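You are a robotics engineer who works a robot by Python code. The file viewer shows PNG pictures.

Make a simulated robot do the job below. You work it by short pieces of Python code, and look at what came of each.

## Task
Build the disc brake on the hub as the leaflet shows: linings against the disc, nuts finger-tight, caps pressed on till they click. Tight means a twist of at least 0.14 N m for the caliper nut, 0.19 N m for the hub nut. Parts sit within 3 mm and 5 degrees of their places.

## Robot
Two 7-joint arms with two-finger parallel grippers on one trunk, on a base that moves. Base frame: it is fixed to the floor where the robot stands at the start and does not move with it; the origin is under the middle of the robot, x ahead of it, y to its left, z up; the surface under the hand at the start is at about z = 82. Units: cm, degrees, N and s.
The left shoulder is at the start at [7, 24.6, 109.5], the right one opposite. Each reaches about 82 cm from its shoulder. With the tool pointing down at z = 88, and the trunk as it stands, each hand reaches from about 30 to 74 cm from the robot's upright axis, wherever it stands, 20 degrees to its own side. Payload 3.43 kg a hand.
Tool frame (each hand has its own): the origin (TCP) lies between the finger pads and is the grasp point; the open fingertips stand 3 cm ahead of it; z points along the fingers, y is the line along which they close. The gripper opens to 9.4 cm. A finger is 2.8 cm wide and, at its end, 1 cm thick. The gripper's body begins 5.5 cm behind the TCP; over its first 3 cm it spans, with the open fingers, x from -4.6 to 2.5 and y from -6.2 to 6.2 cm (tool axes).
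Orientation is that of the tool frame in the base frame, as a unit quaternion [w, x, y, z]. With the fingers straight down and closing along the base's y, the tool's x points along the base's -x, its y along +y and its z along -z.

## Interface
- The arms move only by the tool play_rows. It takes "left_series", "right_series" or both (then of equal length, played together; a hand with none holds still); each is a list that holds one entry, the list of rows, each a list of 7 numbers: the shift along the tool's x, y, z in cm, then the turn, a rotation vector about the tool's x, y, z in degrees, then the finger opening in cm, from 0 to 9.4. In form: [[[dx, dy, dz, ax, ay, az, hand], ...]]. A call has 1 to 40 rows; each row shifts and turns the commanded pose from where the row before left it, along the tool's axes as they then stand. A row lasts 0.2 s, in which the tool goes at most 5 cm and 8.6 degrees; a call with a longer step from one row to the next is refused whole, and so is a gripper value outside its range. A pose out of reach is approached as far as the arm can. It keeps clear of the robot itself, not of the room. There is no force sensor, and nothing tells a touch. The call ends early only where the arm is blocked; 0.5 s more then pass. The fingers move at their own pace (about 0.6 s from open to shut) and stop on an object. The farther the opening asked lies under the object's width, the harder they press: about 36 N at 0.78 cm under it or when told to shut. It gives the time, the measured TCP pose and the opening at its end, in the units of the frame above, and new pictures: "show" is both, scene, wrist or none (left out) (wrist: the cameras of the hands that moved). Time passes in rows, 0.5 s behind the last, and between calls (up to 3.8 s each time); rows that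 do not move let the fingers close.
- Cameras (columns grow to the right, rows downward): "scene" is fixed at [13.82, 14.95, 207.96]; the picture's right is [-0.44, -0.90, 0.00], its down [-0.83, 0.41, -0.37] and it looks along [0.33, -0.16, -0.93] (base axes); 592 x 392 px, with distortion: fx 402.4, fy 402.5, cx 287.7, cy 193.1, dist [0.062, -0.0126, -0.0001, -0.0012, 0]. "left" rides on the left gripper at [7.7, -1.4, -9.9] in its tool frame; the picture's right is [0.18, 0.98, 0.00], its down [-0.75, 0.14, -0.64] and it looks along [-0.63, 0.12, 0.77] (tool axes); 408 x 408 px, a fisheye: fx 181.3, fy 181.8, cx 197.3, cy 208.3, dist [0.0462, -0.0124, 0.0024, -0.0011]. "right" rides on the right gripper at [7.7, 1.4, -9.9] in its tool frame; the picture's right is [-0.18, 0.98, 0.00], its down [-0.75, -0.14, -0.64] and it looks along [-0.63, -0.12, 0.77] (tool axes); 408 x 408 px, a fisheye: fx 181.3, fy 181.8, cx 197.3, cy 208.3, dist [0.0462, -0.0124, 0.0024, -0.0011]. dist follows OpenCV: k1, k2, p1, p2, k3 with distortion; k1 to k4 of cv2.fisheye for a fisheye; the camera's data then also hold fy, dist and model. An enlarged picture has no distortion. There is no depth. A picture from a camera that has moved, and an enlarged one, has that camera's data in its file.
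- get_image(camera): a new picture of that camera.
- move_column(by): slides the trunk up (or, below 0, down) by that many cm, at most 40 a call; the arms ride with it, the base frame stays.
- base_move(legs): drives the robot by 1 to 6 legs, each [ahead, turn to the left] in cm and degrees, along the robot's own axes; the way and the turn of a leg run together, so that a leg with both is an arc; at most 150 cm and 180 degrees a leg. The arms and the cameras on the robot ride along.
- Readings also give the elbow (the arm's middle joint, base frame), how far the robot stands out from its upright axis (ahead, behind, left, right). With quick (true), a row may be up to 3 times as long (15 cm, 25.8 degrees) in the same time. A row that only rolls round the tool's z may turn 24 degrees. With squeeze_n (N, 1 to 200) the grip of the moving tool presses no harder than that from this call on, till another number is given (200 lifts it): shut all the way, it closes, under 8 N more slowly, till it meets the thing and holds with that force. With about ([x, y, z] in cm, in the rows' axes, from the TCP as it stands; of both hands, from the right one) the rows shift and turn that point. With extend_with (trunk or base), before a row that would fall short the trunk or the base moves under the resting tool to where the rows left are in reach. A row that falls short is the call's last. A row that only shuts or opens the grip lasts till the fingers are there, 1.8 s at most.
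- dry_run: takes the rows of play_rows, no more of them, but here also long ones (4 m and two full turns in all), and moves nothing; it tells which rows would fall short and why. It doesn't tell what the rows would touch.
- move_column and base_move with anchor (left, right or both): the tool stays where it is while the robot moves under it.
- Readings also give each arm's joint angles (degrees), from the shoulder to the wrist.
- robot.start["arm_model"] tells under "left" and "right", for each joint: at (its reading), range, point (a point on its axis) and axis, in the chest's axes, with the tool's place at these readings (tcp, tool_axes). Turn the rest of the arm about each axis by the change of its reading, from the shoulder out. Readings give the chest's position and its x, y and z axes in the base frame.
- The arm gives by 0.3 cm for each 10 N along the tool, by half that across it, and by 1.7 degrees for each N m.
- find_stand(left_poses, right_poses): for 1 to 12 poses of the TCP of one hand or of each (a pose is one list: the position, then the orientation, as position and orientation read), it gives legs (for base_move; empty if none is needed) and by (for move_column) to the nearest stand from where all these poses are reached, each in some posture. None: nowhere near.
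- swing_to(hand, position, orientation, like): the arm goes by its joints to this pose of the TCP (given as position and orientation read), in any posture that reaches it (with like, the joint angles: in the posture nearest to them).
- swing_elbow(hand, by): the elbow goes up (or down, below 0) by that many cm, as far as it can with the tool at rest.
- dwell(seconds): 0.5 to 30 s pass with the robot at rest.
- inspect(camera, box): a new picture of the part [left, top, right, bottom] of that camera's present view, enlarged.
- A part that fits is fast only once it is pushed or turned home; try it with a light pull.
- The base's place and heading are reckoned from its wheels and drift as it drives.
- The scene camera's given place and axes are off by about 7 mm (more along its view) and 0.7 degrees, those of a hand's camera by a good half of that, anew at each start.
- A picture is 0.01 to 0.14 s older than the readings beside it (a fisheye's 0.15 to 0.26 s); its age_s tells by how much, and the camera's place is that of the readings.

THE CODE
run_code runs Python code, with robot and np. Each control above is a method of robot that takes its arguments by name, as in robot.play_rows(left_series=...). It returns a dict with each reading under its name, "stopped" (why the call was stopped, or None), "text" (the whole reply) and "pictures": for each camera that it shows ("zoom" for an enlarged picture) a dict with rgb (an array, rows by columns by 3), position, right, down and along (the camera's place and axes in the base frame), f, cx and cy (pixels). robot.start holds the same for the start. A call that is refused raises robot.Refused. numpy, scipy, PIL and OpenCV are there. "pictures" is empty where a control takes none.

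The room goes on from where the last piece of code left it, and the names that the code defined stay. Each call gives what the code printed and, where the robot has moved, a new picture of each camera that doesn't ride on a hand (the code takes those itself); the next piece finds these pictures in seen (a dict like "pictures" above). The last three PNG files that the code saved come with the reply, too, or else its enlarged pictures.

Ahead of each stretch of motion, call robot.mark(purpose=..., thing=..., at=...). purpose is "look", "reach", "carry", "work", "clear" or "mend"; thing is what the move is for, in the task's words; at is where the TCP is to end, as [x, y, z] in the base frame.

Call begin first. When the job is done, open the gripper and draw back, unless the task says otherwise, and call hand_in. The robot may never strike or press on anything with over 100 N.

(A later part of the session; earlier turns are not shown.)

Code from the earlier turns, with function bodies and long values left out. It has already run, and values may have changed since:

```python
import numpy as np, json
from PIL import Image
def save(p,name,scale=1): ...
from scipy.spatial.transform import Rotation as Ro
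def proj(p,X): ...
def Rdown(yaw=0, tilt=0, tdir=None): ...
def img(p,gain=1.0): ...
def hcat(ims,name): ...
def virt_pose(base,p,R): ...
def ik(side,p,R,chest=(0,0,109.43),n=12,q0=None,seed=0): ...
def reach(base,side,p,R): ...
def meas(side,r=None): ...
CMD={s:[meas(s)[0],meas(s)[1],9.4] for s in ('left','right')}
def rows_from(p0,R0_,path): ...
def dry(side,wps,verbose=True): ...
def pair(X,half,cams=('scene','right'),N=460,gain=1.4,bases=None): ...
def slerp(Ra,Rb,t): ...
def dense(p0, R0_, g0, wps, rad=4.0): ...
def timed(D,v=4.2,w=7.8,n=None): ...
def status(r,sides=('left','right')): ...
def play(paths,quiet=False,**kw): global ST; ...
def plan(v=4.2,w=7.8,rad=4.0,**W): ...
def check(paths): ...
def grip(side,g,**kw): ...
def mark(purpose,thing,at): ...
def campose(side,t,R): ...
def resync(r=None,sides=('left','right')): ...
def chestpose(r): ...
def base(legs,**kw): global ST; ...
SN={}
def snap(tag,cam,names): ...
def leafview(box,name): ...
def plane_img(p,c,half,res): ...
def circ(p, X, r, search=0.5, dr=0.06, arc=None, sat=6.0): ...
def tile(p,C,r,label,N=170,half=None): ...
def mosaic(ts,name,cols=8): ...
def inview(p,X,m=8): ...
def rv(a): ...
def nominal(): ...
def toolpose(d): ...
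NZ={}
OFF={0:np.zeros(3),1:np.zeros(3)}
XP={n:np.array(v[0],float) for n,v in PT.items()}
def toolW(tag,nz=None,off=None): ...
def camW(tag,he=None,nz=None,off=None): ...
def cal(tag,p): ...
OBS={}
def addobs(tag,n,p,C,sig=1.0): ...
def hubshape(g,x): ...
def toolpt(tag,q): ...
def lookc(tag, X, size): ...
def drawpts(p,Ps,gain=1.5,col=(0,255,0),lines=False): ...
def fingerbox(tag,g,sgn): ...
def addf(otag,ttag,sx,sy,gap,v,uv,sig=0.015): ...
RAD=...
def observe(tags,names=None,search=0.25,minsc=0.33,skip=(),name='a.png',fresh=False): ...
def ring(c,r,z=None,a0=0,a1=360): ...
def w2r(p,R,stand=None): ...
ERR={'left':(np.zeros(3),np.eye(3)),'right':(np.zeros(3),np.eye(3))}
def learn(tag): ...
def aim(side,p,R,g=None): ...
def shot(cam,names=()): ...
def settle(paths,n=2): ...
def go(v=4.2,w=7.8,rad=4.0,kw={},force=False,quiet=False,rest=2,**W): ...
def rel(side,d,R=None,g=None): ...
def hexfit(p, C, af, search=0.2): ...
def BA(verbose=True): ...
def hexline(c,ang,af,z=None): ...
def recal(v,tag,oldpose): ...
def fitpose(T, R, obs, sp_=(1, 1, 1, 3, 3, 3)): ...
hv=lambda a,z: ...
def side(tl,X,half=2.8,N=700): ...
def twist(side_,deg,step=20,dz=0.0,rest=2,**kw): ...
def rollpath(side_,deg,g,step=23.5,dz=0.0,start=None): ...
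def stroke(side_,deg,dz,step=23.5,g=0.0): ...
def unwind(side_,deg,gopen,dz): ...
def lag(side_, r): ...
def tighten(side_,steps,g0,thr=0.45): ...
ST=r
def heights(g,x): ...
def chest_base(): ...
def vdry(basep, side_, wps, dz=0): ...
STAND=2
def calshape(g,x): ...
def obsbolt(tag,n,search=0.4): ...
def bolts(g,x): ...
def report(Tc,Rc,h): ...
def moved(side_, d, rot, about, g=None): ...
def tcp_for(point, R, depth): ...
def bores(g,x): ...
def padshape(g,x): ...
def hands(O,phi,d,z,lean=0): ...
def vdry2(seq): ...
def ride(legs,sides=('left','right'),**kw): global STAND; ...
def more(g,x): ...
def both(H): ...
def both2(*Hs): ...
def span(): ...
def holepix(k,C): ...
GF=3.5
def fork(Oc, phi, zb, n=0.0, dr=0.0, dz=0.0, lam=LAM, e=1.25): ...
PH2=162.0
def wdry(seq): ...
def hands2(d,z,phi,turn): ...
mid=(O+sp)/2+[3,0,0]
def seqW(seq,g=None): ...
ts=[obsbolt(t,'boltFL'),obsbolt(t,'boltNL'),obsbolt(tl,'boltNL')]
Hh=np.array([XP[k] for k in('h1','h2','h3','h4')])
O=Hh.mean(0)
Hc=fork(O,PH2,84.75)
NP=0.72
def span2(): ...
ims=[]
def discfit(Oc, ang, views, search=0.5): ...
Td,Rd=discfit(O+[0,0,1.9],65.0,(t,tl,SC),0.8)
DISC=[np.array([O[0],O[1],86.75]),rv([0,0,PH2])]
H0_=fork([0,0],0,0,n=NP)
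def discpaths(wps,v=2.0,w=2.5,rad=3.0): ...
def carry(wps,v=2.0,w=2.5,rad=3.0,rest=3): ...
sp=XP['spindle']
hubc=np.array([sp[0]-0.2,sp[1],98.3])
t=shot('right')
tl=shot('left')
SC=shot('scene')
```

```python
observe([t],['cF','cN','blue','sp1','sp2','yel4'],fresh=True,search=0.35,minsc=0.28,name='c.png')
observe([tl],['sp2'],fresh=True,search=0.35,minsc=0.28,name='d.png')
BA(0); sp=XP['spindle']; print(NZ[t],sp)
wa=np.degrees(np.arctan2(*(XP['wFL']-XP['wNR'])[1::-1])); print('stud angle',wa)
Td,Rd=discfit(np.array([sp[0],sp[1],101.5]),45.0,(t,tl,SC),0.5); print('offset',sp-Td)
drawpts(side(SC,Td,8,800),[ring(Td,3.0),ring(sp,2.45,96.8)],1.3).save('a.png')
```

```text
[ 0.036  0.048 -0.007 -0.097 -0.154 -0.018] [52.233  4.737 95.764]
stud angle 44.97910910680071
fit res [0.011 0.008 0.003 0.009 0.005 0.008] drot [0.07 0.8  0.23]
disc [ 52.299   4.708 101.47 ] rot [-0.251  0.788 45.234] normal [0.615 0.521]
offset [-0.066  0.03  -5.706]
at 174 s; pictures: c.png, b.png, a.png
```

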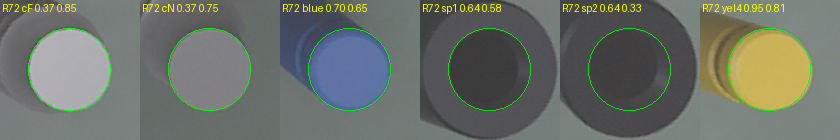

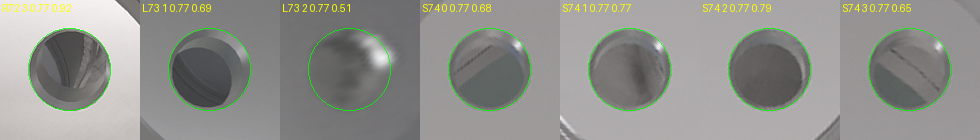

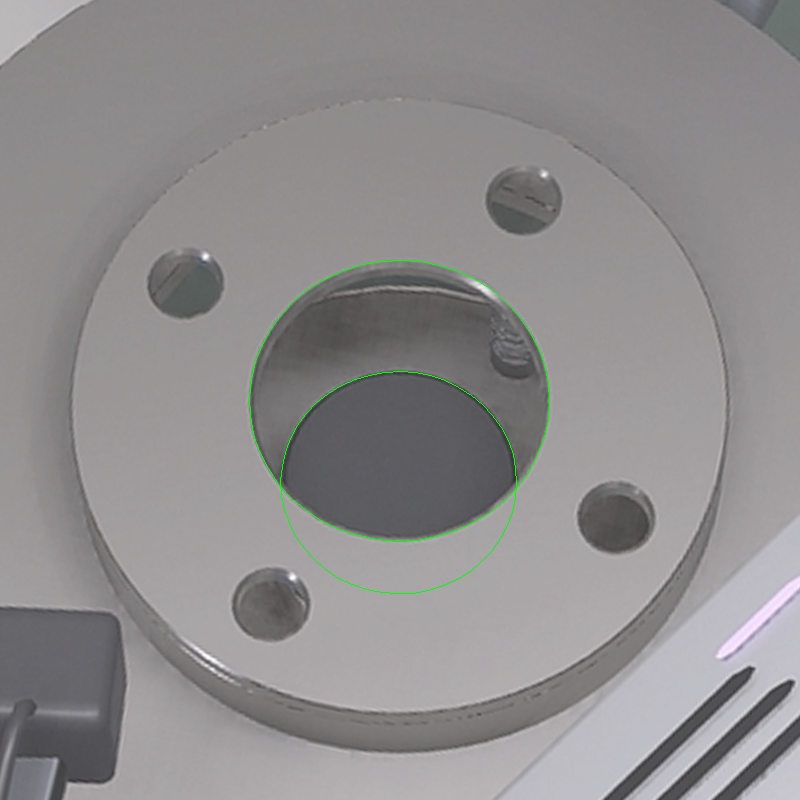

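```python
def discmove(d,rot,Td):
    Q=rv(rot); return (Q@(DISC[0]-Td)+Td+np.array(d,float),Q@DISC[1])
a=discmove((-0.06,0.03,-1.0),(0.25,-0.3,-0.25),Td); b=discmove((-0.06,0.03,-4.4),(0.25,-0.3,-0.25),Td)
r=carry([a,b],v=1.0,rad=0.3)
t=shot('right'); tl=shot('left'); SC=shot('scene')
observe([t],['cF','cN','blue','sp1','sp2'],fresh=True,search=0.3,minsc=0.3,name='c.png')
BA(0); sp=XP['spindle']; print(NZ[t])
Td,Rd=discfit(np.array([sp[0],sp[1],97.07]),45.0,(t,tl,SC),0.35); print('offset',sp-Td)
ims=[drawpts(side(k,XP[n]+[0,0,.8],1.6,500),[ring(XP[n],.465),ring(XP[n],.6,95.72)],1.5) for k,n in ((t,'wFR'),(tl,'wNL'),(SC,'wFL'))]; hcat(ims,'a.png')
```

```text
left at [41.32 13.38 94.31] err [ 0.109  0.336 -0.965] rot [0.44 1.9  0.1 ] gap 3.56 q [117.9, 16.5, 53.5, 137.5, -110.5, -41.7, -103.8]
right at [63.29 -3.5  94.37] err [ 1.129 -0.261 -0.68 ] rot [-0.58 -0.87  0.25] gap 3.46 q [76.3, 84.7, 89.2, 118.4, -46.2, -85.7, 122.5]
t 175.9 stopped None chest [15.47, 0.94, 120.27]
span 27.71 commanded 26.39 ; deflection in tool axes [array([-0.72,  0.19,  0.51]), array([-1.17,  0.12,  0.26])]
R75 tool [63.064 -3.922 94.355] tilt [-20.34  16.67]
L76 tool [41.113 13.102 94.391] tilt [ 20.33 -16.23]
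[ 0.004 -0.003 -0.002  0.016  0.012 -0.002]
fit res [0.023 0.099 0.011 0.063 0.049 0.016] drot [ 0.58 -0.95  0.77]
disc [52.133  4.691 97.054] rot [ 0.928 -0.676 45.77 ] normal [-0.255 -1.089]
offset [ 0.101  0.047 -1.289]
at 176 s; pictures: scene, c.png, b.png, a.png
```

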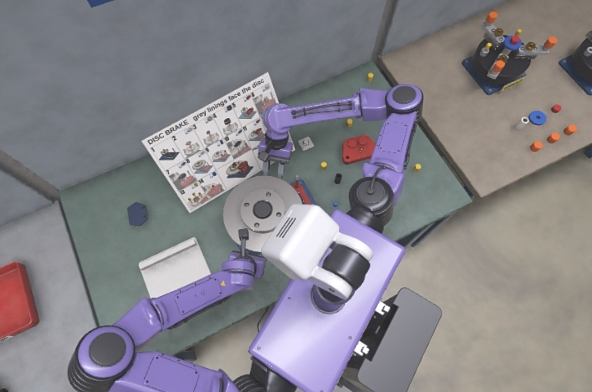

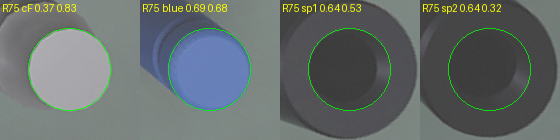

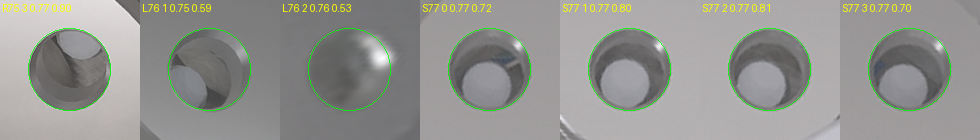

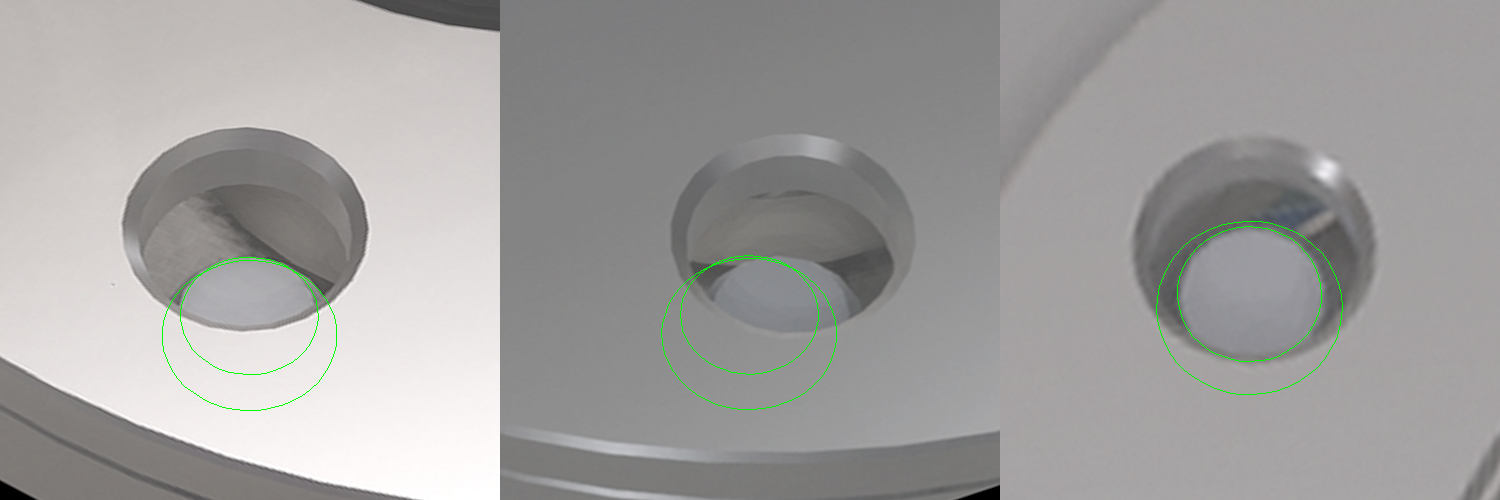

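```python
z0=[meas(s)[0][2]-CMD[s][0][2] for s in('left','right')]
r=carry([discmove((0.05,0.02,-0.2),(0,0,0),Td),discmove((0.05,0.02,-1.7),(0,0,0),Td)],v=0.45,rad=0.1,rest=1)
dz=[meas(s)[0][2]-CMD[s][0][2]-z for s,z in zip(('left','right'),z0)]; print(dz)
if max(dz)<0.3:
    r=carry([discmove((0,0,-2.1),(0,0,0),Td)],v=0.45,rest=2)
    print([meas(s)[0][2]-CMD[s][0][2]-z for s,z in zip(('left','right'),z0)])
t=shot('right'); tl=shot('left'); SC=shot('scene')
Td,Rd=discfit(np.array([sp[0],sp[1],93.55]),45.0,(t,SC),0.35)
ims=[drawpts(side(k,XP[n]+[0,0,-1.4],2.4,500),[ring(XP[n],.465),ring(XP[n],.775,93.5)],1.5) for k,n in ((t,'wFR'),(tl,'wNL'),(SC,'wFL'))]; hcat(ims,'a.png')
```

```text
left at [41.42 13.44 92.78] err [ 0.16   0.375 -0.795] rot [ 0.63  1.95 -0.1 ] gap 3.56 q [114.1, 16.4, 52.7, 136.3, -114.0, -43.1, -102.9]
right at [63.08 -3.54 92.79] err [ 0.87  -0.322 -0.56 ] rot [-0.5  -0.89  0.12] gap 3.46 q [75.1, 84.0, 88.0, 117.5, -48.1, -83.2, 120.8]
t 177.4 stopped None chest [15.48, 0.94, 120.24]
span 27.52 commanded 26.39 ; deflection in tool axes [array([-0.63,  0.13,  0.37]), array([-0.97, -0.09,  0.23])]
[np.float64(0.1700000000000017), np.float64(0.12000000000000455)]
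left at [41.33 13.6  91.01] err [ 0.07   0.535 -0.465] rot [0.38 1.3  0.03] gap 3.56 q [110.2, 16.0, 51.3, 134.9, -119.6, -44.2, -100.3]
right at [63.37 -3.53 90.87] err [ 1.16  -0.312 -0.38 ] rot [-0.23 -0.63  0.34] gap 3.46 q [73.8, 82.8, 86.3, 115.7, -49.8, -80.0, 117.9]
t 179.3 stopped None chest [15.43, 0.97, 120.28]
span 27.91 commanded 26.39 ; deflection in tool axes [array([-0.62,  0.06,  0.  ]), array([-1.08,  0.1 , -0.03])]
[np.float64(0.5), np.float64(0.29999999999999716)]
R78 tool [63.2   -3.945 90.931] tilt [-20.54  16.99]
L79 tool [41.268 13.267 91.06 ] tilt [ 20.9  -16.33]
fit res [0.034 0.018 0.002 0.002 0.018] drot [-0.29  0.19  0.11]
disc [52.26   4.736 93.497] rot [-0.349  0.065 45.106] normal [-0.072  0.339]
at 179 s; pictures: scene, b.png, a.png
```

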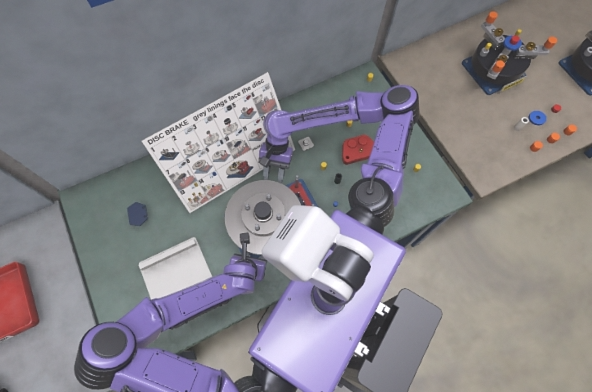

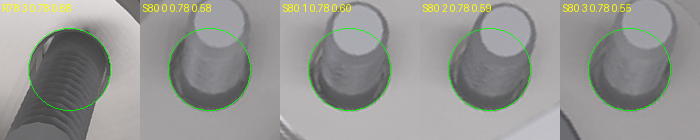

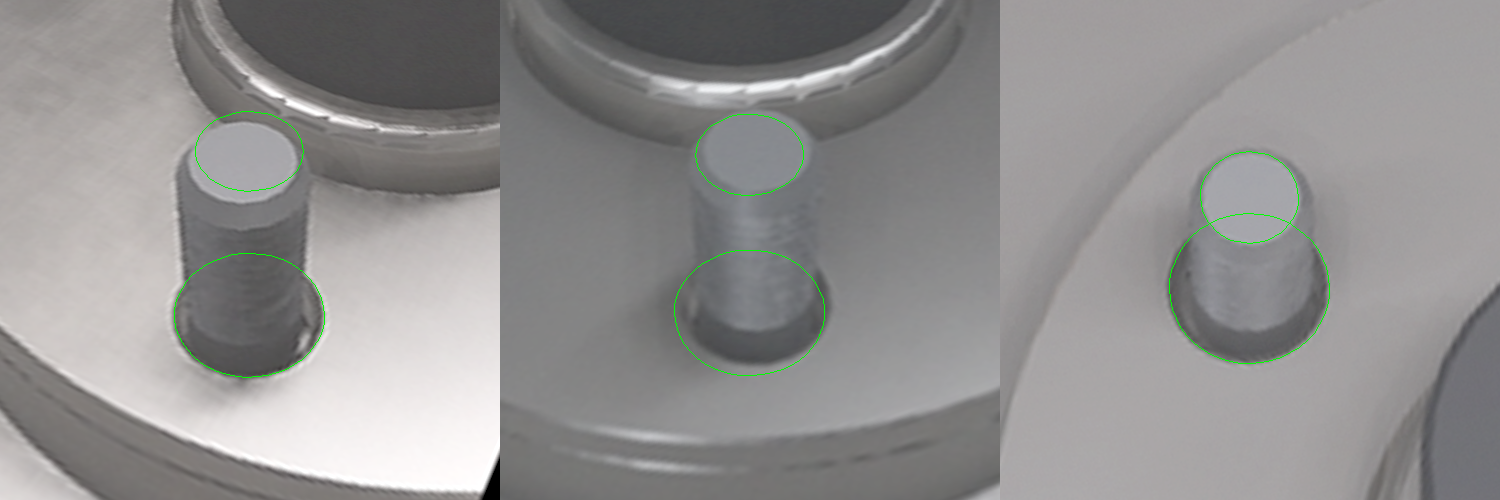

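```python
PH3=142.0; sp=XP['spindle']
mark('clear','disc',[62,-7,103])
r=go(v=0.6,rad=0.2,rest=0,quiet=True,**seqW([fork(sp,PH3,89.85,n=-0.15),fork(sp,PH3,89.85,dr=1.3,dz=0.1)]))
H=fork(sp,PH3,89.85,dr=2.2,dz=5)
r=go(rad=2.5,rest=3,left=[aim('left',*H['left']),aim('left',(41,16,103),Rdown(125))],right=[aim('right',*H['right']),aim('right',(63,-7,103),Rdown(-15),3.6)])
t=shot('right'); SC=shot('scene')
Td,Rd=discfit(np.array([sp[0],sp[1],93.5]),45.0,(SC,),0.35)
X=np.array([53,-7,90]); hcat([img(side(t,X,7,750),1.5),drawpts(side(SC,[52,2,91],14,750),[ring(sp,12,90.8)],1.3)],'a.png')
```

```text
left at [ 41.08  16.17 102.93] err [ 0.551  0.131 -0.237] rot [-0.02  0.12 -0.28] gap 3.53 q [133.1, 12.8, 63.2, 125.6, -41.1, -66.6, -155.1]
right at [ 63.47  -6.77 102.9 ] err [ 0.59   0.016 -0.006] rot [ 0.05 -0.01  0.14] gap 3.6 q [89.4, 87.6, 93.7, 132.5, -50.9, -113.1, 128.9]
t 183.1 stopped None chest [15.35, 0.88, 120.15]
R81 tool [ 63.257  -7.178 102.891] tilt [ 0.09 -0.16]
fit res [0. 0. 0.] drot [-0.05 -0.14  0.27]
disc [52.238  4.75  93.572] rot [ 0.003 -0.152 45.268] normal [-0.136 -0.06 ]
at 183 s; pictures: scene, b.png, a.png
```

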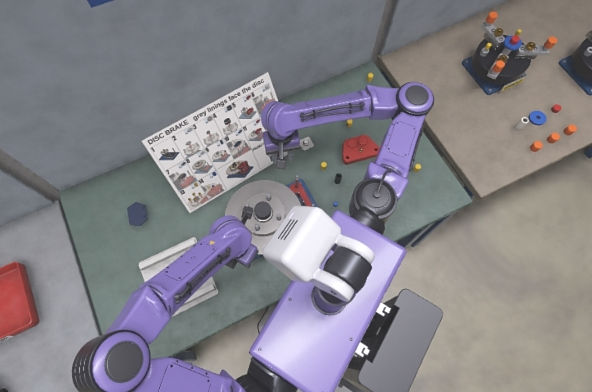

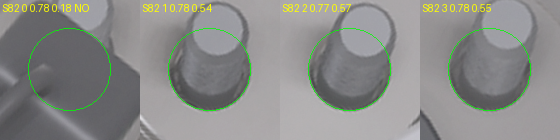

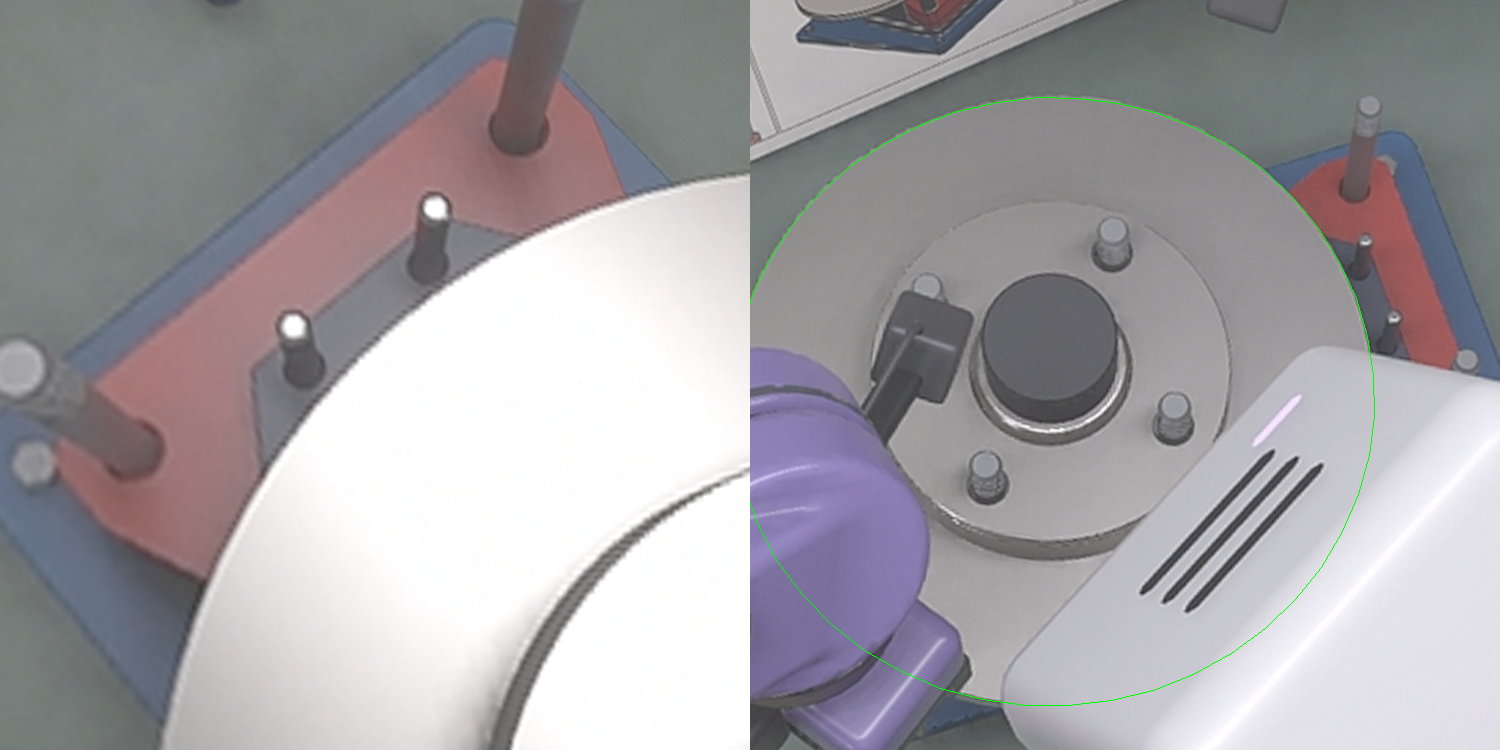

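```python
learn(t); tl=shot('left'); learn(tl)
S4=(7.6,-0.8,-10)
print(vdry(S4,'left',[((58,34,100),Rdown(70)),((73.9,40.4,90),Rdown(78.7)),((73.9,40.4,85.3),Rdown(78.7)),((68,36,102),Rdown(80)),((52.2,-6,102),Rdown(90)),((52.2,-6,94),Rdown(90))]))
print(vdry(S4,'right',[((57,-21,100),Rdown(0)),((55.3,-23.8,87.8),Rdown(0)),((57.4,-9.3,103),Rdown(0)),((40,-26,96),Rdown(0)),((40,-26,87.8),Rdown(0)),((47,-9.3,103),Rdown(0)),((33.7,-6.5,95),Rdown(90)),((33.7,-6.5,85.3),Rdown(90))]))
```

```text
track err right [ 0.591  0.035 -0.015] [ 0.011 -0.002  0.136]
L83 tool [ 40.966  15.962 102.944] tilt [ 0.11 -0.04]
track err left [ 0.499  0.203 -0.224] [-0.004  0.116 -0.294]
left hand would fall short: row 1, 2, 3, 4, 5 (row 1: joint 3, 7 at its end (1 is at the shoulder); short by 16.8 cm and 5.0 degrees; another posture of the arm reaches the last pose; with extend_with the robot looks for a place from which the rows are in reach)
right hand would fall short: row 7, 8 (row 7: the arm would meet the other arm; short by 13.3 cm and 76.0 degrees; the last pose is in reach with the trunk moved by -45.0 cm; with extend_with the robot looks for a place from which the rows are in reach)
at 183 s; pictures: scene
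```

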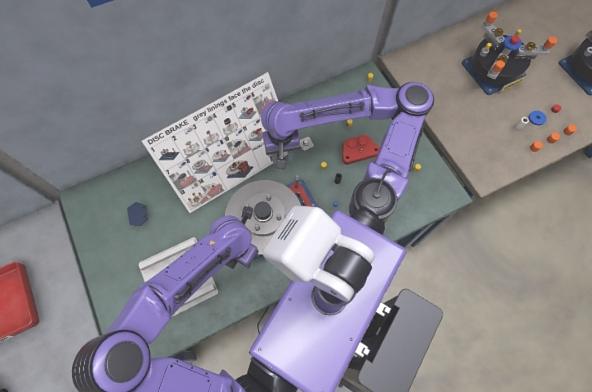

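```python
print(vdry(S4,'left',[((52,28,101),Rdown(170)),((58,34,100),Rdown(215)),((73.9,40.4,90),Rdown(258.7)),((73.9,40.4,85.3),Rdown(258.7)),((66,36,102),Rdown(262)),((52.2,-6,102),Rdown(270)),((52.2,-6,94),Rdown(270))]))
mark('reach','spacer',[55.26,-23.82,87.9])
r=go(rest=0,left=[aim('left',(54,32,101),Rdown(205),9.4)],right=[aim('right',(58,-19,100),Rdown(10),3.6)])
def anchored(legs):
    global STAND
    r=base(legs,anchor='both'); prev=OFF[STAND].copy(); STAND=max(k for k in OFF if k!=9)+1; STAND+=STAND==9; OFF[STAND]=prev
    for s in ('left','right'):
        p,R=meas(s); ERR[s]=(p-CMD[s][0],R@CMD[s][1].T)
    status(r); return r
r=anchored([[-8,-42]])
```

```text
every row is in reach
NOT MOVED: right hand would fall short: row 10, 11 (row 10: joint 4 at its end (1 is at the shoulder); short by 1.4 cm and 2.0 degrees; the last pose is in reach with the trunk moved by -10.0 cm; with extend_with the robot looks for a place from which the rows are in reach)
Traceback (most recent call last):
  File "code105", line 4, in <module>
    r=go(rest=0,left=[aim('left',(54,32,101),Rdown(205),9.4)],right=[aim('right',(58,-19,100),Rdown(10),3.6)])
  File "code32", line 9, in go
    if 'every row is in reach' not in r['text'] and not force: print('NOT MOVED:',r['text']); raise RuntimeError('reach')
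                                                                                              ^^^^^^^^^^^^^^^^^^^^^^^^^^^
RuntimeError: reach
at 183 s; pictures: scene
```

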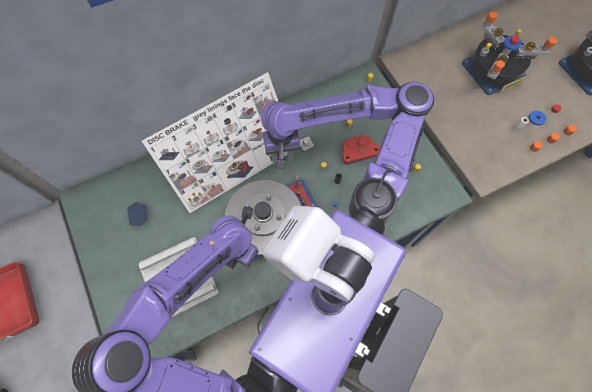

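```python
import inspect as _insp
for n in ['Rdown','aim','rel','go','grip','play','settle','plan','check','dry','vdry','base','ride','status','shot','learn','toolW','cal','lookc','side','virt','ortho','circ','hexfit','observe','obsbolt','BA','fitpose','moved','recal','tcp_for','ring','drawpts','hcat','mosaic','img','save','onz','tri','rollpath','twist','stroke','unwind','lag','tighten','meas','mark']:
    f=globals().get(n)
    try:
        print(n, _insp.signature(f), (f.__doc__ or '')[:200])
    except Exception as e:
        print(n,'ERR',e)
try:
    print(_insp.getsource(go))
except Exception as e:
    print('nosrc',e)
print(status())
print({k:np.round(v,2).tolist() for k,v in XP.items()})
print(RAD)
print(OFF)
```

```text
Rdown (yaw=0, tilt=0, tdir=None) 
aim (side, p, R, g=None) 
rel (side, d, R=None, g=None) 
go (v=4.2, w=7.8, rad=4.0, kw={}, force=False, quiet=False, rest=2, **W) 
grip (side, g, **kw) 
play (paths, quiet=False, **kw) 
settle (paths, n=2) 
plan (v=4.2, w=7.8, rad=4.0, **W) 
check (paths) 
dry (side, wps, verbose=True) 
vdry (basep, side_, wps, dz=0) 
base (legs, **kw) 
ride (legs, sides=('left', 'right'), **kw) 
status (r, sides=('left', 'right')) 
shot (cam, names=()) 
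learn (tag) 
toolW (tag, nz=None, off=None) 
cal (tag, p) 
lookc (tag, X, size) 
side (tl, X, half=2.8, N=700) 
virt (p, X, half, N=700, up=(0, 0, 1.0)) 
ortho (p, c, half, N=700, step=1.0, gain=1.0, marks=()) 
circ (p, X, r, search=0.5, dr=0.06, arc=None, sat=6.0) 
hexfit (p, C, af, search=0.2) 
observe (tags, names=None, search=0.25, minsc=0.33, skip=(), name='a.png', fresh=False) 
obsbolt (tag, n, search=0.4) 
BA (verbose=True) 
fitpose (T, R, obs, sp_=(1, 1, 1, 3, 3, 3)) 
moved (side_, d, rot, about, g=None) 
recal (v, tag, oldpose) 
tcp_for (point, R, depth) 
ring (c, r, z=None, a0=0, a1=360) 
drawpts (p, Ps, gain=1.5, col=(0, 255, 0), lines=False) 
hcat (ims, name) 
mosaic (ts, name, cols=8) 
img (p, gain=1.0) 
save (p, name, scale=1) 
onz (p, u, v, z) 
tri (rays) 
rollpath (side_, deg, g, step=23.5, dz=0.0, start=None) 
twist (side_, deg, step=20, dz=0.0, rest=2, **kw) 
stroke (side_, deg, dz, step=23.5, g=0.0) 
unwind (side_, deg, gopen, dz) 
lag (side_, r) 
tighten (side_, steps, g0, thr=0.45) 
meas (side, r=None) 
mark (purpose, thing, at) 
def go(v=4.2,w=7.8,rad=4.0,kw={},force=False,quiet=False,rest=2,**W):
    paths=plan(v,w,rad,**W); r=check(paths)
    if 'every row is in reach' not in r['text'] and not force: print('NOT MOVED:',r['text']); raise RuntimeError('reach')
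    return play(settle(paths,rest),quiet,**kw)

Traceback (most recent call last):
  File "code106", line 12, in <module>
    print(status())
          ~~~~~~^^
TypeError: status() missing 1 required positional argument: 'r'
at 183 s; pictures: none, as the robot has not moved
```

```python
r=robot.get_image(camera='scene'); save(r['pictures']['scene'],'a.png',2)
```

```text
at 183 s; pictures: a.png
```

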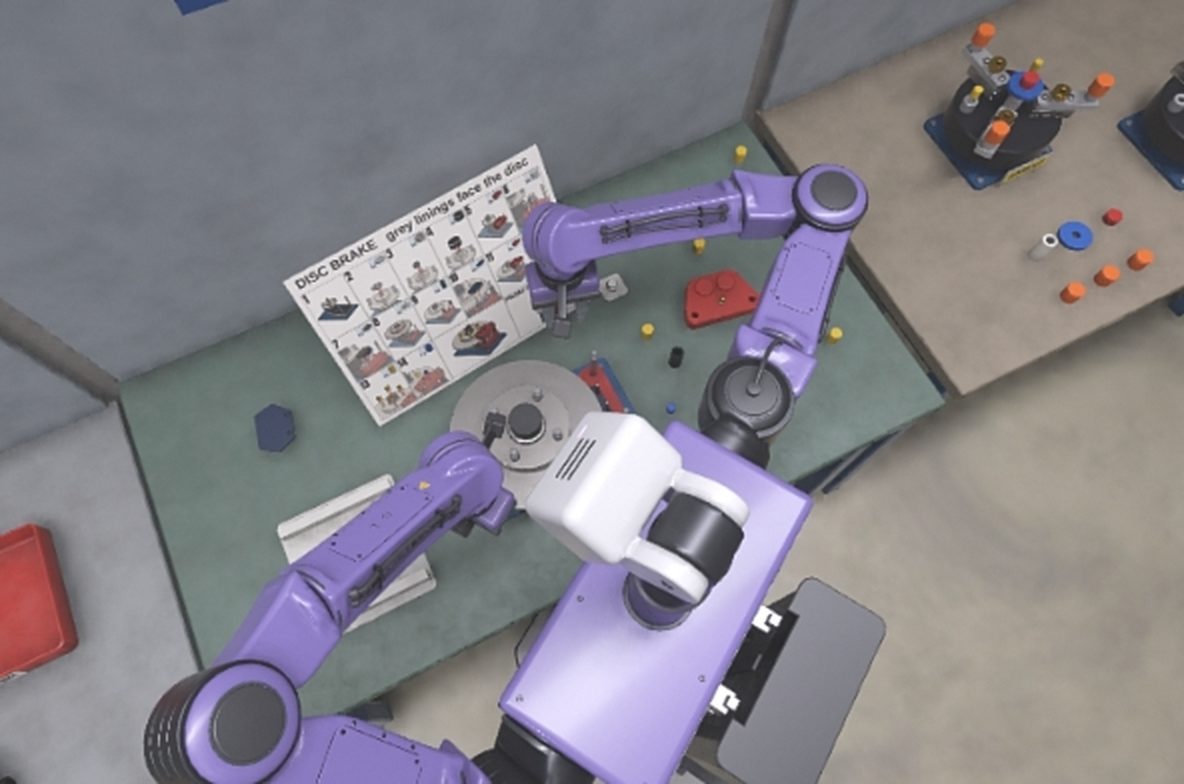

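```python
def anchored(legs,anchor='both'):
    global STAND
    r=base(legs,anchor=anchor)
    prev=OFF[STAND].copy(); STAND=max(k for k in OFF if k!=9)+1; STAND+=STAND==9; OFF[STAND]=prev
    for s in ('left','right'):
        ERR[s]=(meas(s)[0]-CMD[s][0], meas(s)[1]@CMD[s][1].T)
    status(r); return r
mark('reach','spacer',(55.2,-23.8,88))
r=go(rest=0,left=[aim('left',(56,34,101),Rdown(205),9.4)], right=[aim('right',(61.5,-21,100),Rdown(10),3.6)])
r=anchored([[-8,-42]])
tr=shot('right'); tl=shot('left')
hcat([img(SN[tl]['full'],1.2).resize((700,700)),img(SN[tr]['full'],1.2).resize((700,700))],'a.png')
```

```text
left at [ 55.96  34.23 101.14] err [ 0.515  0.054 -0.084] rot [-0.19  0.43 -0.24] gap 9.39 q [128.5, 8.6, 39.0, 89.2, -23.6, -67.4, -120.6]
right at [ 61.71 -20.57  99.85] err [ 0.496  0.049 -0.165] rot [ 0.59 -0.06  0.2 ] gap 3.6 q [92.2, 118.9, 85.5, 138.7, -58.0, -107.7, 75.6]
t 186.1 stopped None chest [15.35, 0.88, 120.15]
clock: 193.0
left_position: [56.54, 33.42, 101.04]
left_orientation: [0.002, 0.978, 0.209, -0.002]
left_finger_gap: 9.39
left_joint angles: [168.5, 46.5, -12.8, 114.1, -36.7, -62.5, -116.8]
left_elbow: [29.95, 42.32, 138.7]
right_position: [61.34, -21.47, 100.07]
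right_orientation: [-0.001, -0.081, 0.997, 0.003]
right_finger_gap: 3.6
right_joint angles: [89.3, 26.4, 89.1, 78.9, -55.7, -107.5, 66.4]
right_elbow: [34.31, -41.5, 119.57]
trunk travel left (down, up): [-78.1, 5.9]
robot x, y, heading: [7.53, -0.88, -10.9]
stands out: [62.5, 27.2, 53.3, 41.5]
chest position: [7.65, -0.61, 120.11]
chest axes: [[0.9812, -0.1931, -0.0001], [0.1931, 0.9812, -0.0003], [0.0002, 0.0002, 1.0]]
left at [ 56.54  33.42 101.04] err [ 1.095 -0.756 -0.184] rot [-0.28  0.29 -1.55] gap 9.39 q [168.5, 46.5, -12.8, 114.1, -36.7, -62.5, -116.8]
right at [ 61.34 -21.47 100.07] err [ 0.126 -0.851  0.055] rot [ 0.34  0.14 -0.95] gap 3.6 q [89.3, 26.4, 89.1, 78.9, -55.7, -107.5, 66.4]
t 193.0 stopped None chest [7.65, -0.61, 120.11]
R84 tool [ 61.101 -21.856 100.006] tilt [-0.21  0.34]
L85 tool [ 56.606  33.051 101.088] tilt [-0.13 -0.3 ]
at 193 s; pictures: scene, a.png
```

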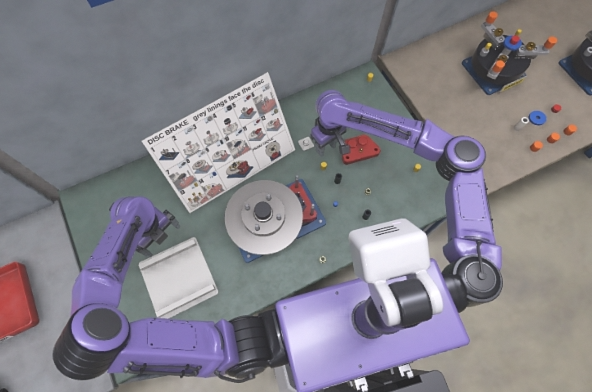

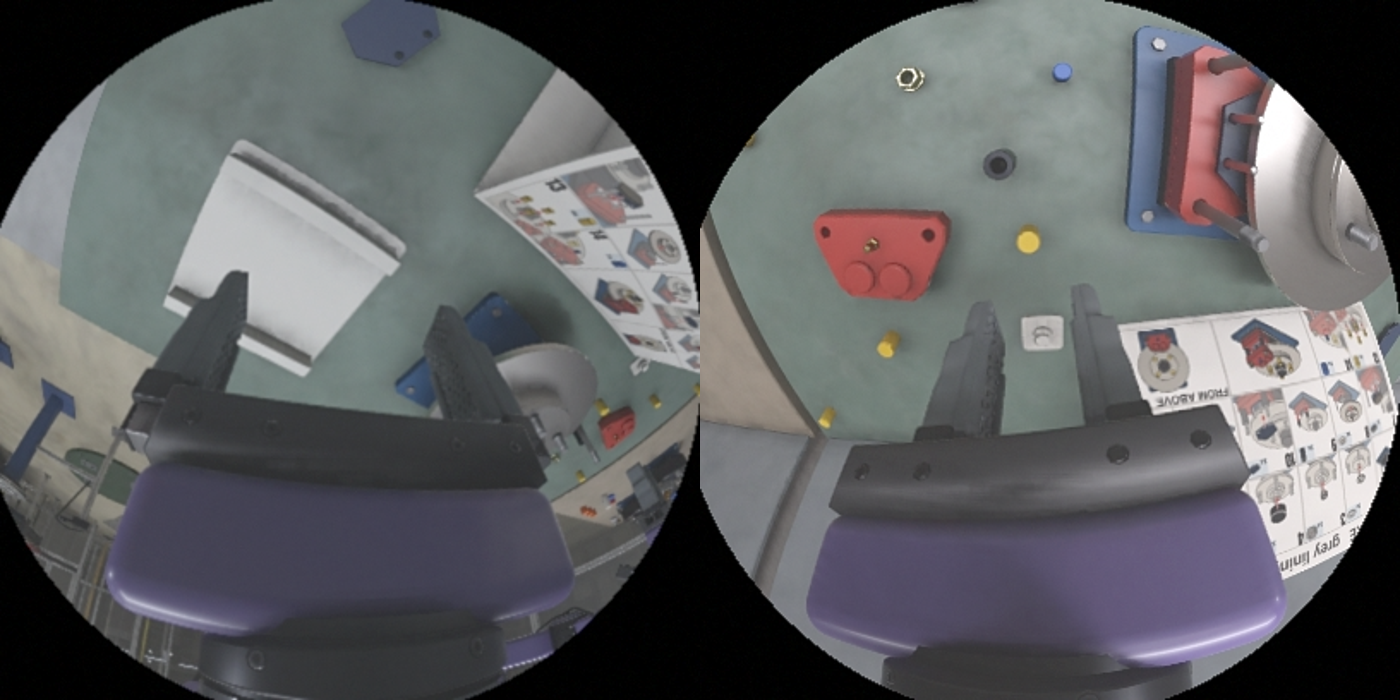

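```python
for s in ('left','right'):
    p,R=meas(s); CMD[s][0]=p.copy(); CMD[s][1]=R.copy(); ERR[s]=(np.zeros(3),np.eye(3))
    t_=tl if s=='left' else tr; SN[t_]['cmd']=(p.copy(),R.copy())
observe([tr],['yel3','uA','uB','blue','cF','cN','yel2','sp1','wFR'],fresh=True,search=0.7,name='a.png')
observe([tl],['oA','oB'],fresh=True,search=0.7,name='b.png')
ts=[obsbolt(tr,'boltN',0.6),obsbolt(tr,'boltF',0.6)]; mosaic(ts,'c.png',2)
BA(1)
```

```text
R84 boltN [-0.26  -0.426  0.   ] 0.92 0.81
R84 boltF [-0.249 -0.515  0.   ] 0.92 0.52
left [ 0.034 -0.291 -0.438 -0.236  0.72  -0.139] +- [0.02 0.02 0.05 0.05 0.06 0.04]
right [ 0.215  0.081  0.132 -0.328  0.242  0.016] +- [0.02 0.01 0.04 0.03 0.04 0.04]
scene [-0.409 -0.282  0.126  0.357 -0.405 -0.09 ] +- [0.11 0.11 0.1  0.05 0.05 0.04]
OFF {0: array([ 0.066, -0.002, -0.059]), 1: array([0., 0., 0.]), 9: array([ 0.385, -0.04 , -0.061]), 2: array([-0.17 , -0.096, -0.089]), 3: array([-0.17 , -0.354, -0.377]), 4: array([-0.001,  0.138,  0.087])} cost 91.9 n 210 med 0.005 fing [1.359 0.093 2.986] [0.8 0.9 0.7 0.5 0.5 0.8 0.7]
big [(('R1', 'hubnut'), 0.06)]
at 193 s; pictures: a.png, b.png, c.png
```

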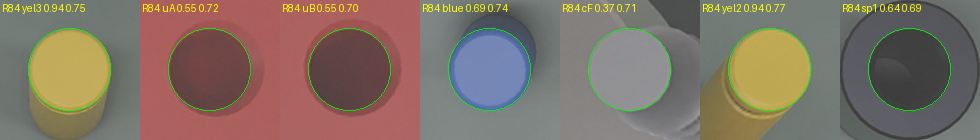

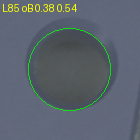

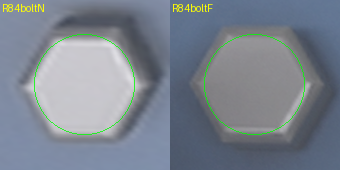

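```python
learn(tr); learn(tl)
print(XP['sp1'],XP['sp2'],XP['cF'],XP['cN'])
S=XP['sp1'].copy(); Rs=Rdown(5)
zg=86.2-1.1+2.98
mark('reach','spacer',(S[0],S[1],zg))
r=go(v=3.5,rest=1,right=[aim('right',(S[0],S[1],zg+4.5),Rs,3.6),aim('right',(S[0],S[1],zg),Rs,3.6)])
t1=shot('right')
p=lookc(t1,[S[0],S[1],85.5],3.5); save(p,'a.png')
observe([t1],['sp1','yel3','uB','blue'],fresh=True,search=0.4,name='b.png')
```

```text
track err right [ 0.06   0.01  -0.077] [0.008 0.051 0.022]
track err left [0.028 0.032 0.052] [-0.018 -0.058  0.006]
[ 55.199 -23.735  86.24 ] [ 39.924 -25.774  86.238] [57.437 -9.261 96.122] [47.034 -9.267 96.125]
right at [ 55.3  -23.82  88.2 ] err [0.196 0.068 0.043] rot [ 0.12  0.06 -0.19] gap 3.6 q [78.2, 36.9, 84.4, 93.0, -72.5, -92.8, 69.3]
t 194.8 stopped None chest [7.66, -0.62, 120.04]
R86 tool [ 55.289 -23.639  88.177] tilt [-0.01  0.15]
at 195 s; pictures: scene, a.png, b.png
```

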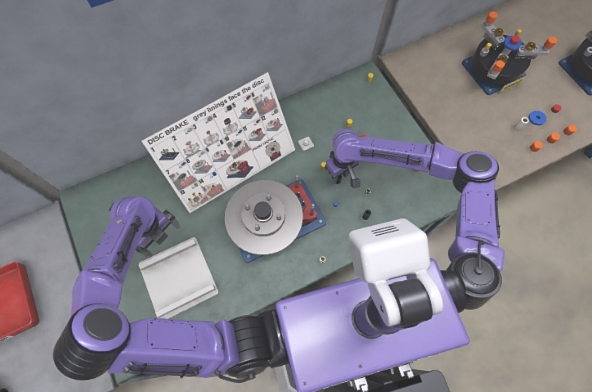

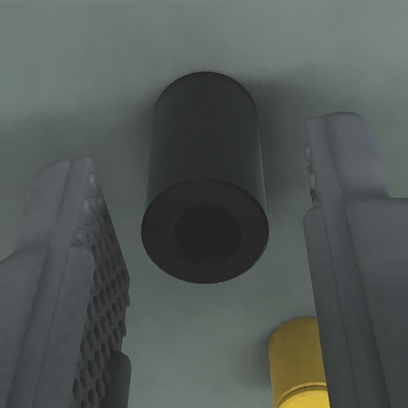

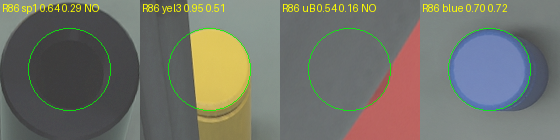

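```python
for k in [k for k in OBS if k[0]==t1 and k[1] in('yel3',)]: OBS.pop(k)
BA(0); learn(t1)
C=XP['cF']; zh=96.12+0.7+6.08
mark('carry','spacer',(C[0],C[1],zh-8.65))
r=grip('right',0.0)
r=go(v=4.0,rest=3,right=[aim('right',(S[0]+.3,S[1]+.5,zg+7),Rs,0),aim('right',(C[0]-.5,C[1]-4,zh+.3),Rs,0),aim('right',(C[0],C[1],zh),Rs,0)])
t2=shot('right')
observe([t2],['cN','wNR','wFR','blue','wNL','yel3'],fresh=True,search=0.3,name='b.png'); BA(0)
T,R=toolW(t2); print(T)
p=lookc(t2,T+R@[0,0,4],4.0)
top=T+R@[0,0,1.88]
I=drawpts(p,[ring(top,1.05),ring(top,0.63),ring(top-[0,0,4.2],1.05),ring(XP['cF'],0.5)],1.8); I.resize((816,816)).save('a.png')
```

```text
track err right [0.132 0.094 0.017] [ 0.15   0.067 -0.115]
right at [ 55.29 -23.83  88.17] err [0.186 0.058 0.013] rot [ 0.12  0.06 -0.19] gap 2.15 q [78.1, 37.0, 84.3, 93.0, -72.5, -92.8, 69.3]
t 195.4 stopped None chest [7.66, -0.62, 120.04]
right at [ 57.43  -9.43 102.91] err [0.122 0.061 0.027] rot [-0.08  0.06 -0.22] gap 2.15 q [95.7, 14.7, 86.3, 83.5, -50.1, -107.5, 86.9]
t 198.4 stopped None chest [7.58, -0.52, 119.9]
R87 tool [ 57.412  -9.301 102.971] tilt [-0.04 -0.25]
[ 57.464  -9.294 102.928]
at 198 s; pictures: scene, b.png, a.png
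```

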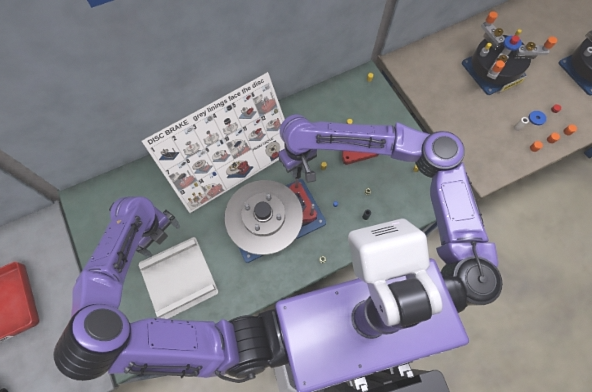

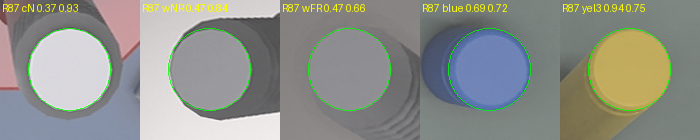

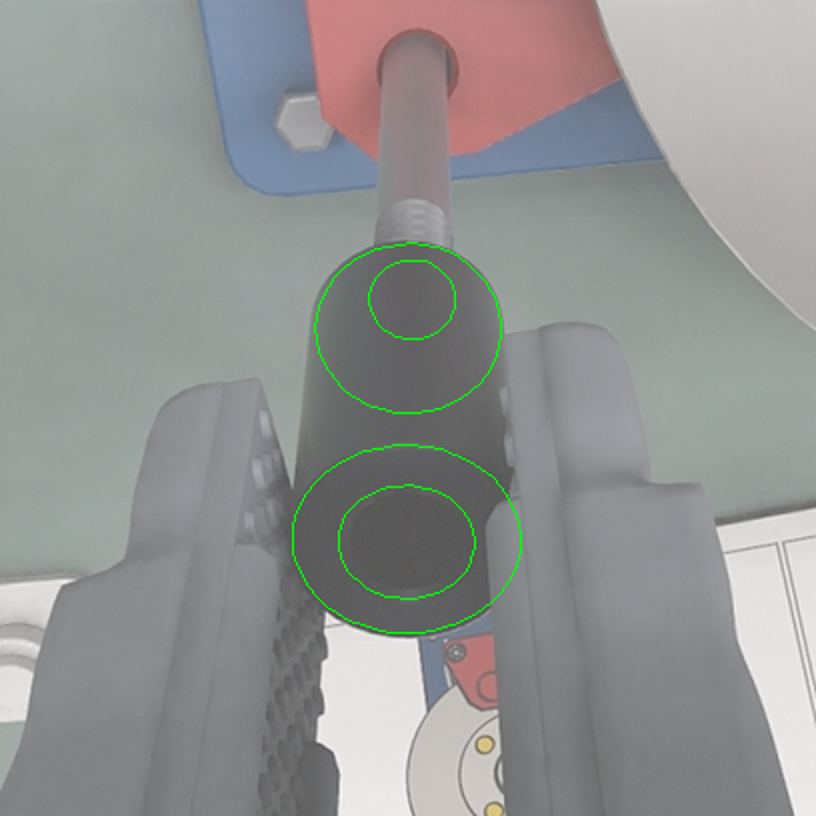

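```python
def spacer_meas(t,zt,r=1.1):
    T,R=toolW(t); top=T+R@[0,0,zt]; bot=top-[0,0,4.2]
    p=lookc(t,T+R@[0,0,4],3.2); camdir=np.degrees(np.arctan2(*(p['position']-T)[1::-1]))
    c1=circ(p,top,0.63,search=0.2,dr=0.02,sat=2.0); c2=circ(p,bot,r-0.02,search=0.2,dr=0.01,arc=[(camdir-70,camdir+70)])
    c3=circ(p,top,r,search=0.2,dr=0.01,arc=[(camdir+180-40,camdir+180+40),(camdir-60,camdir+60)],sat=2.0)
    print('top bore',c1,'\ntop rim',c3,'\nbottom',c2)
    drawpts(p,[ring(c1[0],c1[1]),ring(c2[0],c2[1]),ring(c3[0],c3[1])],2.2).resize((816,816)).save('a.png'); return c1,c2,c3
cc=spacer_meas(t2,1.98); print(XP['cF'])
```

```text
top bore (array([ 57.589,  -9.313, 100.948]), 0.631430167188428, 0.2856720983982086) 
top rim (array([ 57.529,  -9.31 , 100.948]), 1.1042797178448724, 0.6839988827705383) 
bottom (array([57.508, -9.336, 96.748]), 1.1027826125824673, 0.8096956014633179)
[57.438 -9.261 96.122]
at 198 s; pictures: a.png
```

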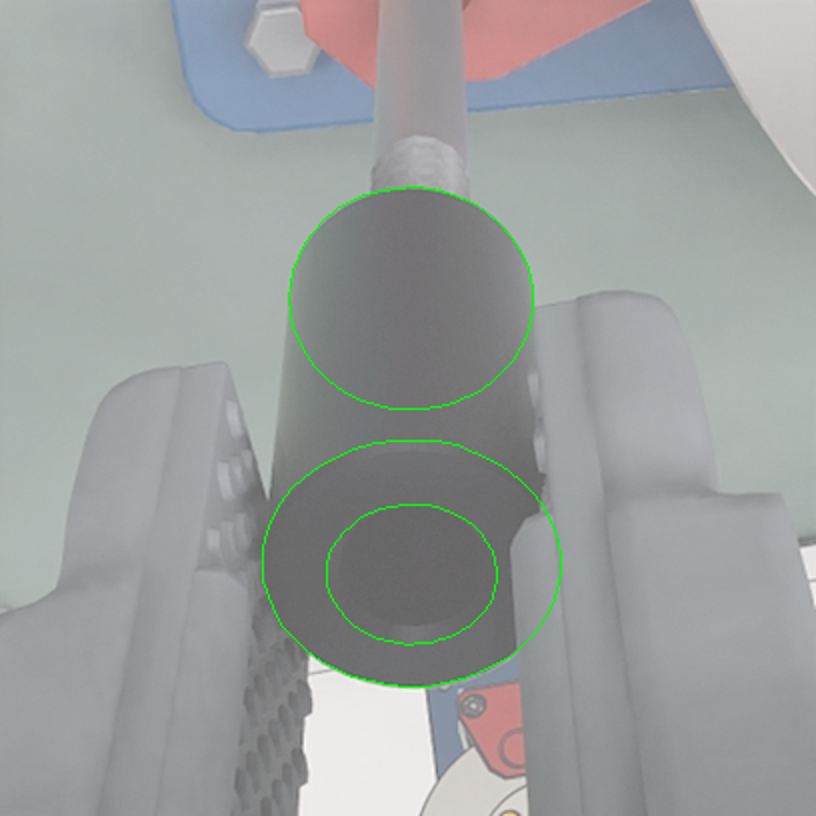

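```python
def zerr(s,r): return float(meas(s,r)[0][2]-CMD[s][0][2])
def slide_on(s,dxy,d1,d2,v2=1.6):
    e0=zerr(s,ST)
    r=go(v=0.5,rest=0,rad=0.3,**{s:[rel(s,[dxy[0],dxy[1],-0.3]),rel(s,[dxy[0],dxy[1],-d1])]})
    if r['stopped'] or zerr(s,r)-e0>0.25: print('BLOCKED?'); return False
    r=go(v=v2,rest=0,**{s:[rel(s,[0,0,-d2+0.5])]})
    if r['stopped'] or zerr(s,r)-e0>0.25: print('BLOCKED 2?'); return False
    r=go(v=0.4,rest=2,**{s:[rel(s,[0,0,-0.5])]})
    return True
print(slide_on('right',(-0.04,0.07),1.8,6.8))
t3=shot('right'); T,R=toolW(t3)
p=lookc(t3,T+R@[0,0,4],4.0); C=XP['cF']
I=drawpts(p,[ring(C,1.1,92.35),ring(C,1.1,88.15),ring(C,0.375)],1.8); I.resize((816,816)).save('a.png')
```

```text
right at [ 57.49  -9.38 100.99] err [ 0.222  0.041 -0.093] rot [ 0.05 -0.28 -0.1 ] gap 2.15 q [94.3, 14.8, 85.1, 84.0, -52.8, -104.8, 85.9]
t 199.9 stopped None chest [7.62, -0.51, 119.9]
right at [57.48 -9.43 94.7 ] err [ 0.212 -0.009 -0.083] rot [ 0.04 -0.05 -0.22] gap 2.15 q [87.2, 14.0, 82.4, 82.4, -61.9, -97.9, 82.6]
t 201.5 stopped None chest [7.64, -0.58, 120.47]
right at [57.36 -9.4  94.29] err [0.092 0.021 0.007] rot [-0.07 -0.06 -0.1 ] gap 2.15 q [86.9, 13.8, 82.2, 82.0, -62.3, -97.5, 82.3]
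t 202.5 stopped None chest [7.6, -0.75, 120.46]
True
R88 tool [57.46  -9.249 94.288] tilt [ 0.07 -0.24]
at 203 s; pictures: scene, a.png
```

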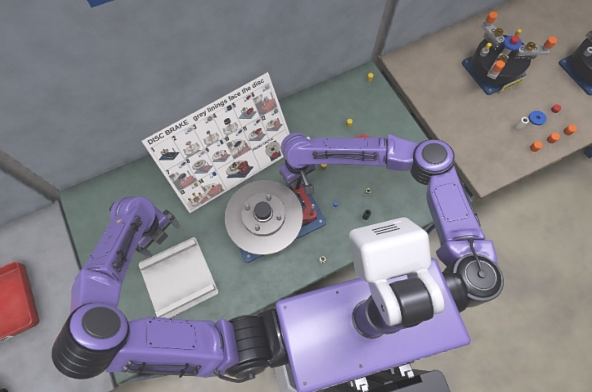

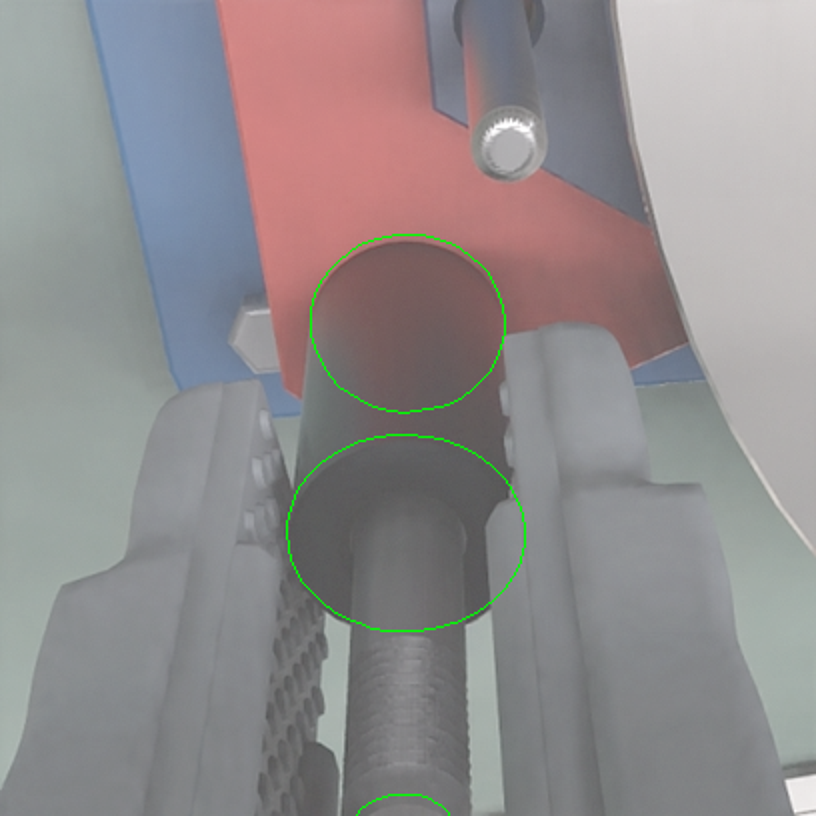

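```python
learn(t3)
S=XP['sp2'].copy()
mark('clear','spacer',(C[0],C[1],101))
r=grip('right',3.6,quiet=True)
mark('reach','spacer',(S[0],S[1],zg))
r=go(v=4.2,rest=2,rad=3,right=[rel('right',[0,0,8.0],g=3.6),aim('right',(S[0]+1,S[1]+1,zg+7),Rs,3.6),aim('right',(S[0],S[1],zg+3),Rs,3.6),aim('right',(S[0],S[1],zg),Rs,3.6)])
t1=shot('right')
T,R=toolW(t1); p=lookc(t1,[S[0],S[1],85.5],3.5)
c3=circ(p,[S[0],S[1],86.22],1.1,search=0.3,dr=0.02); print(c3,T)
drawpts(p,[ring(c3[0],c3[1]),ring(S,1.1,82.0)],1.6).resize((600,600)).save('a.png')
```

```text
track err right [0.179 0.031 0.004] [-0.094  0.002 -0.176]
right at [ 39.74 -25.82  87.94] err [ 0.028  0.101 -0.136] rot [ 0.02  0.01 -0.17] gap 3.63 q [80.2, 59.4, 74.5, 127.8, -83.2, -88.5, 81.6]
t 206.6 stopped None chest [7.66, -0.69, 120.68]
R89 tool [ 39.83  -25.684  87.931] tilt [0.01 0.12]
(array([ 39.92 , -25.699,  86.22 ]), 1.0916194855942905, 0.7066404223442078) [ 39.83  -25.684  87.931]
at 207 s; pictures: scene, a.png
```

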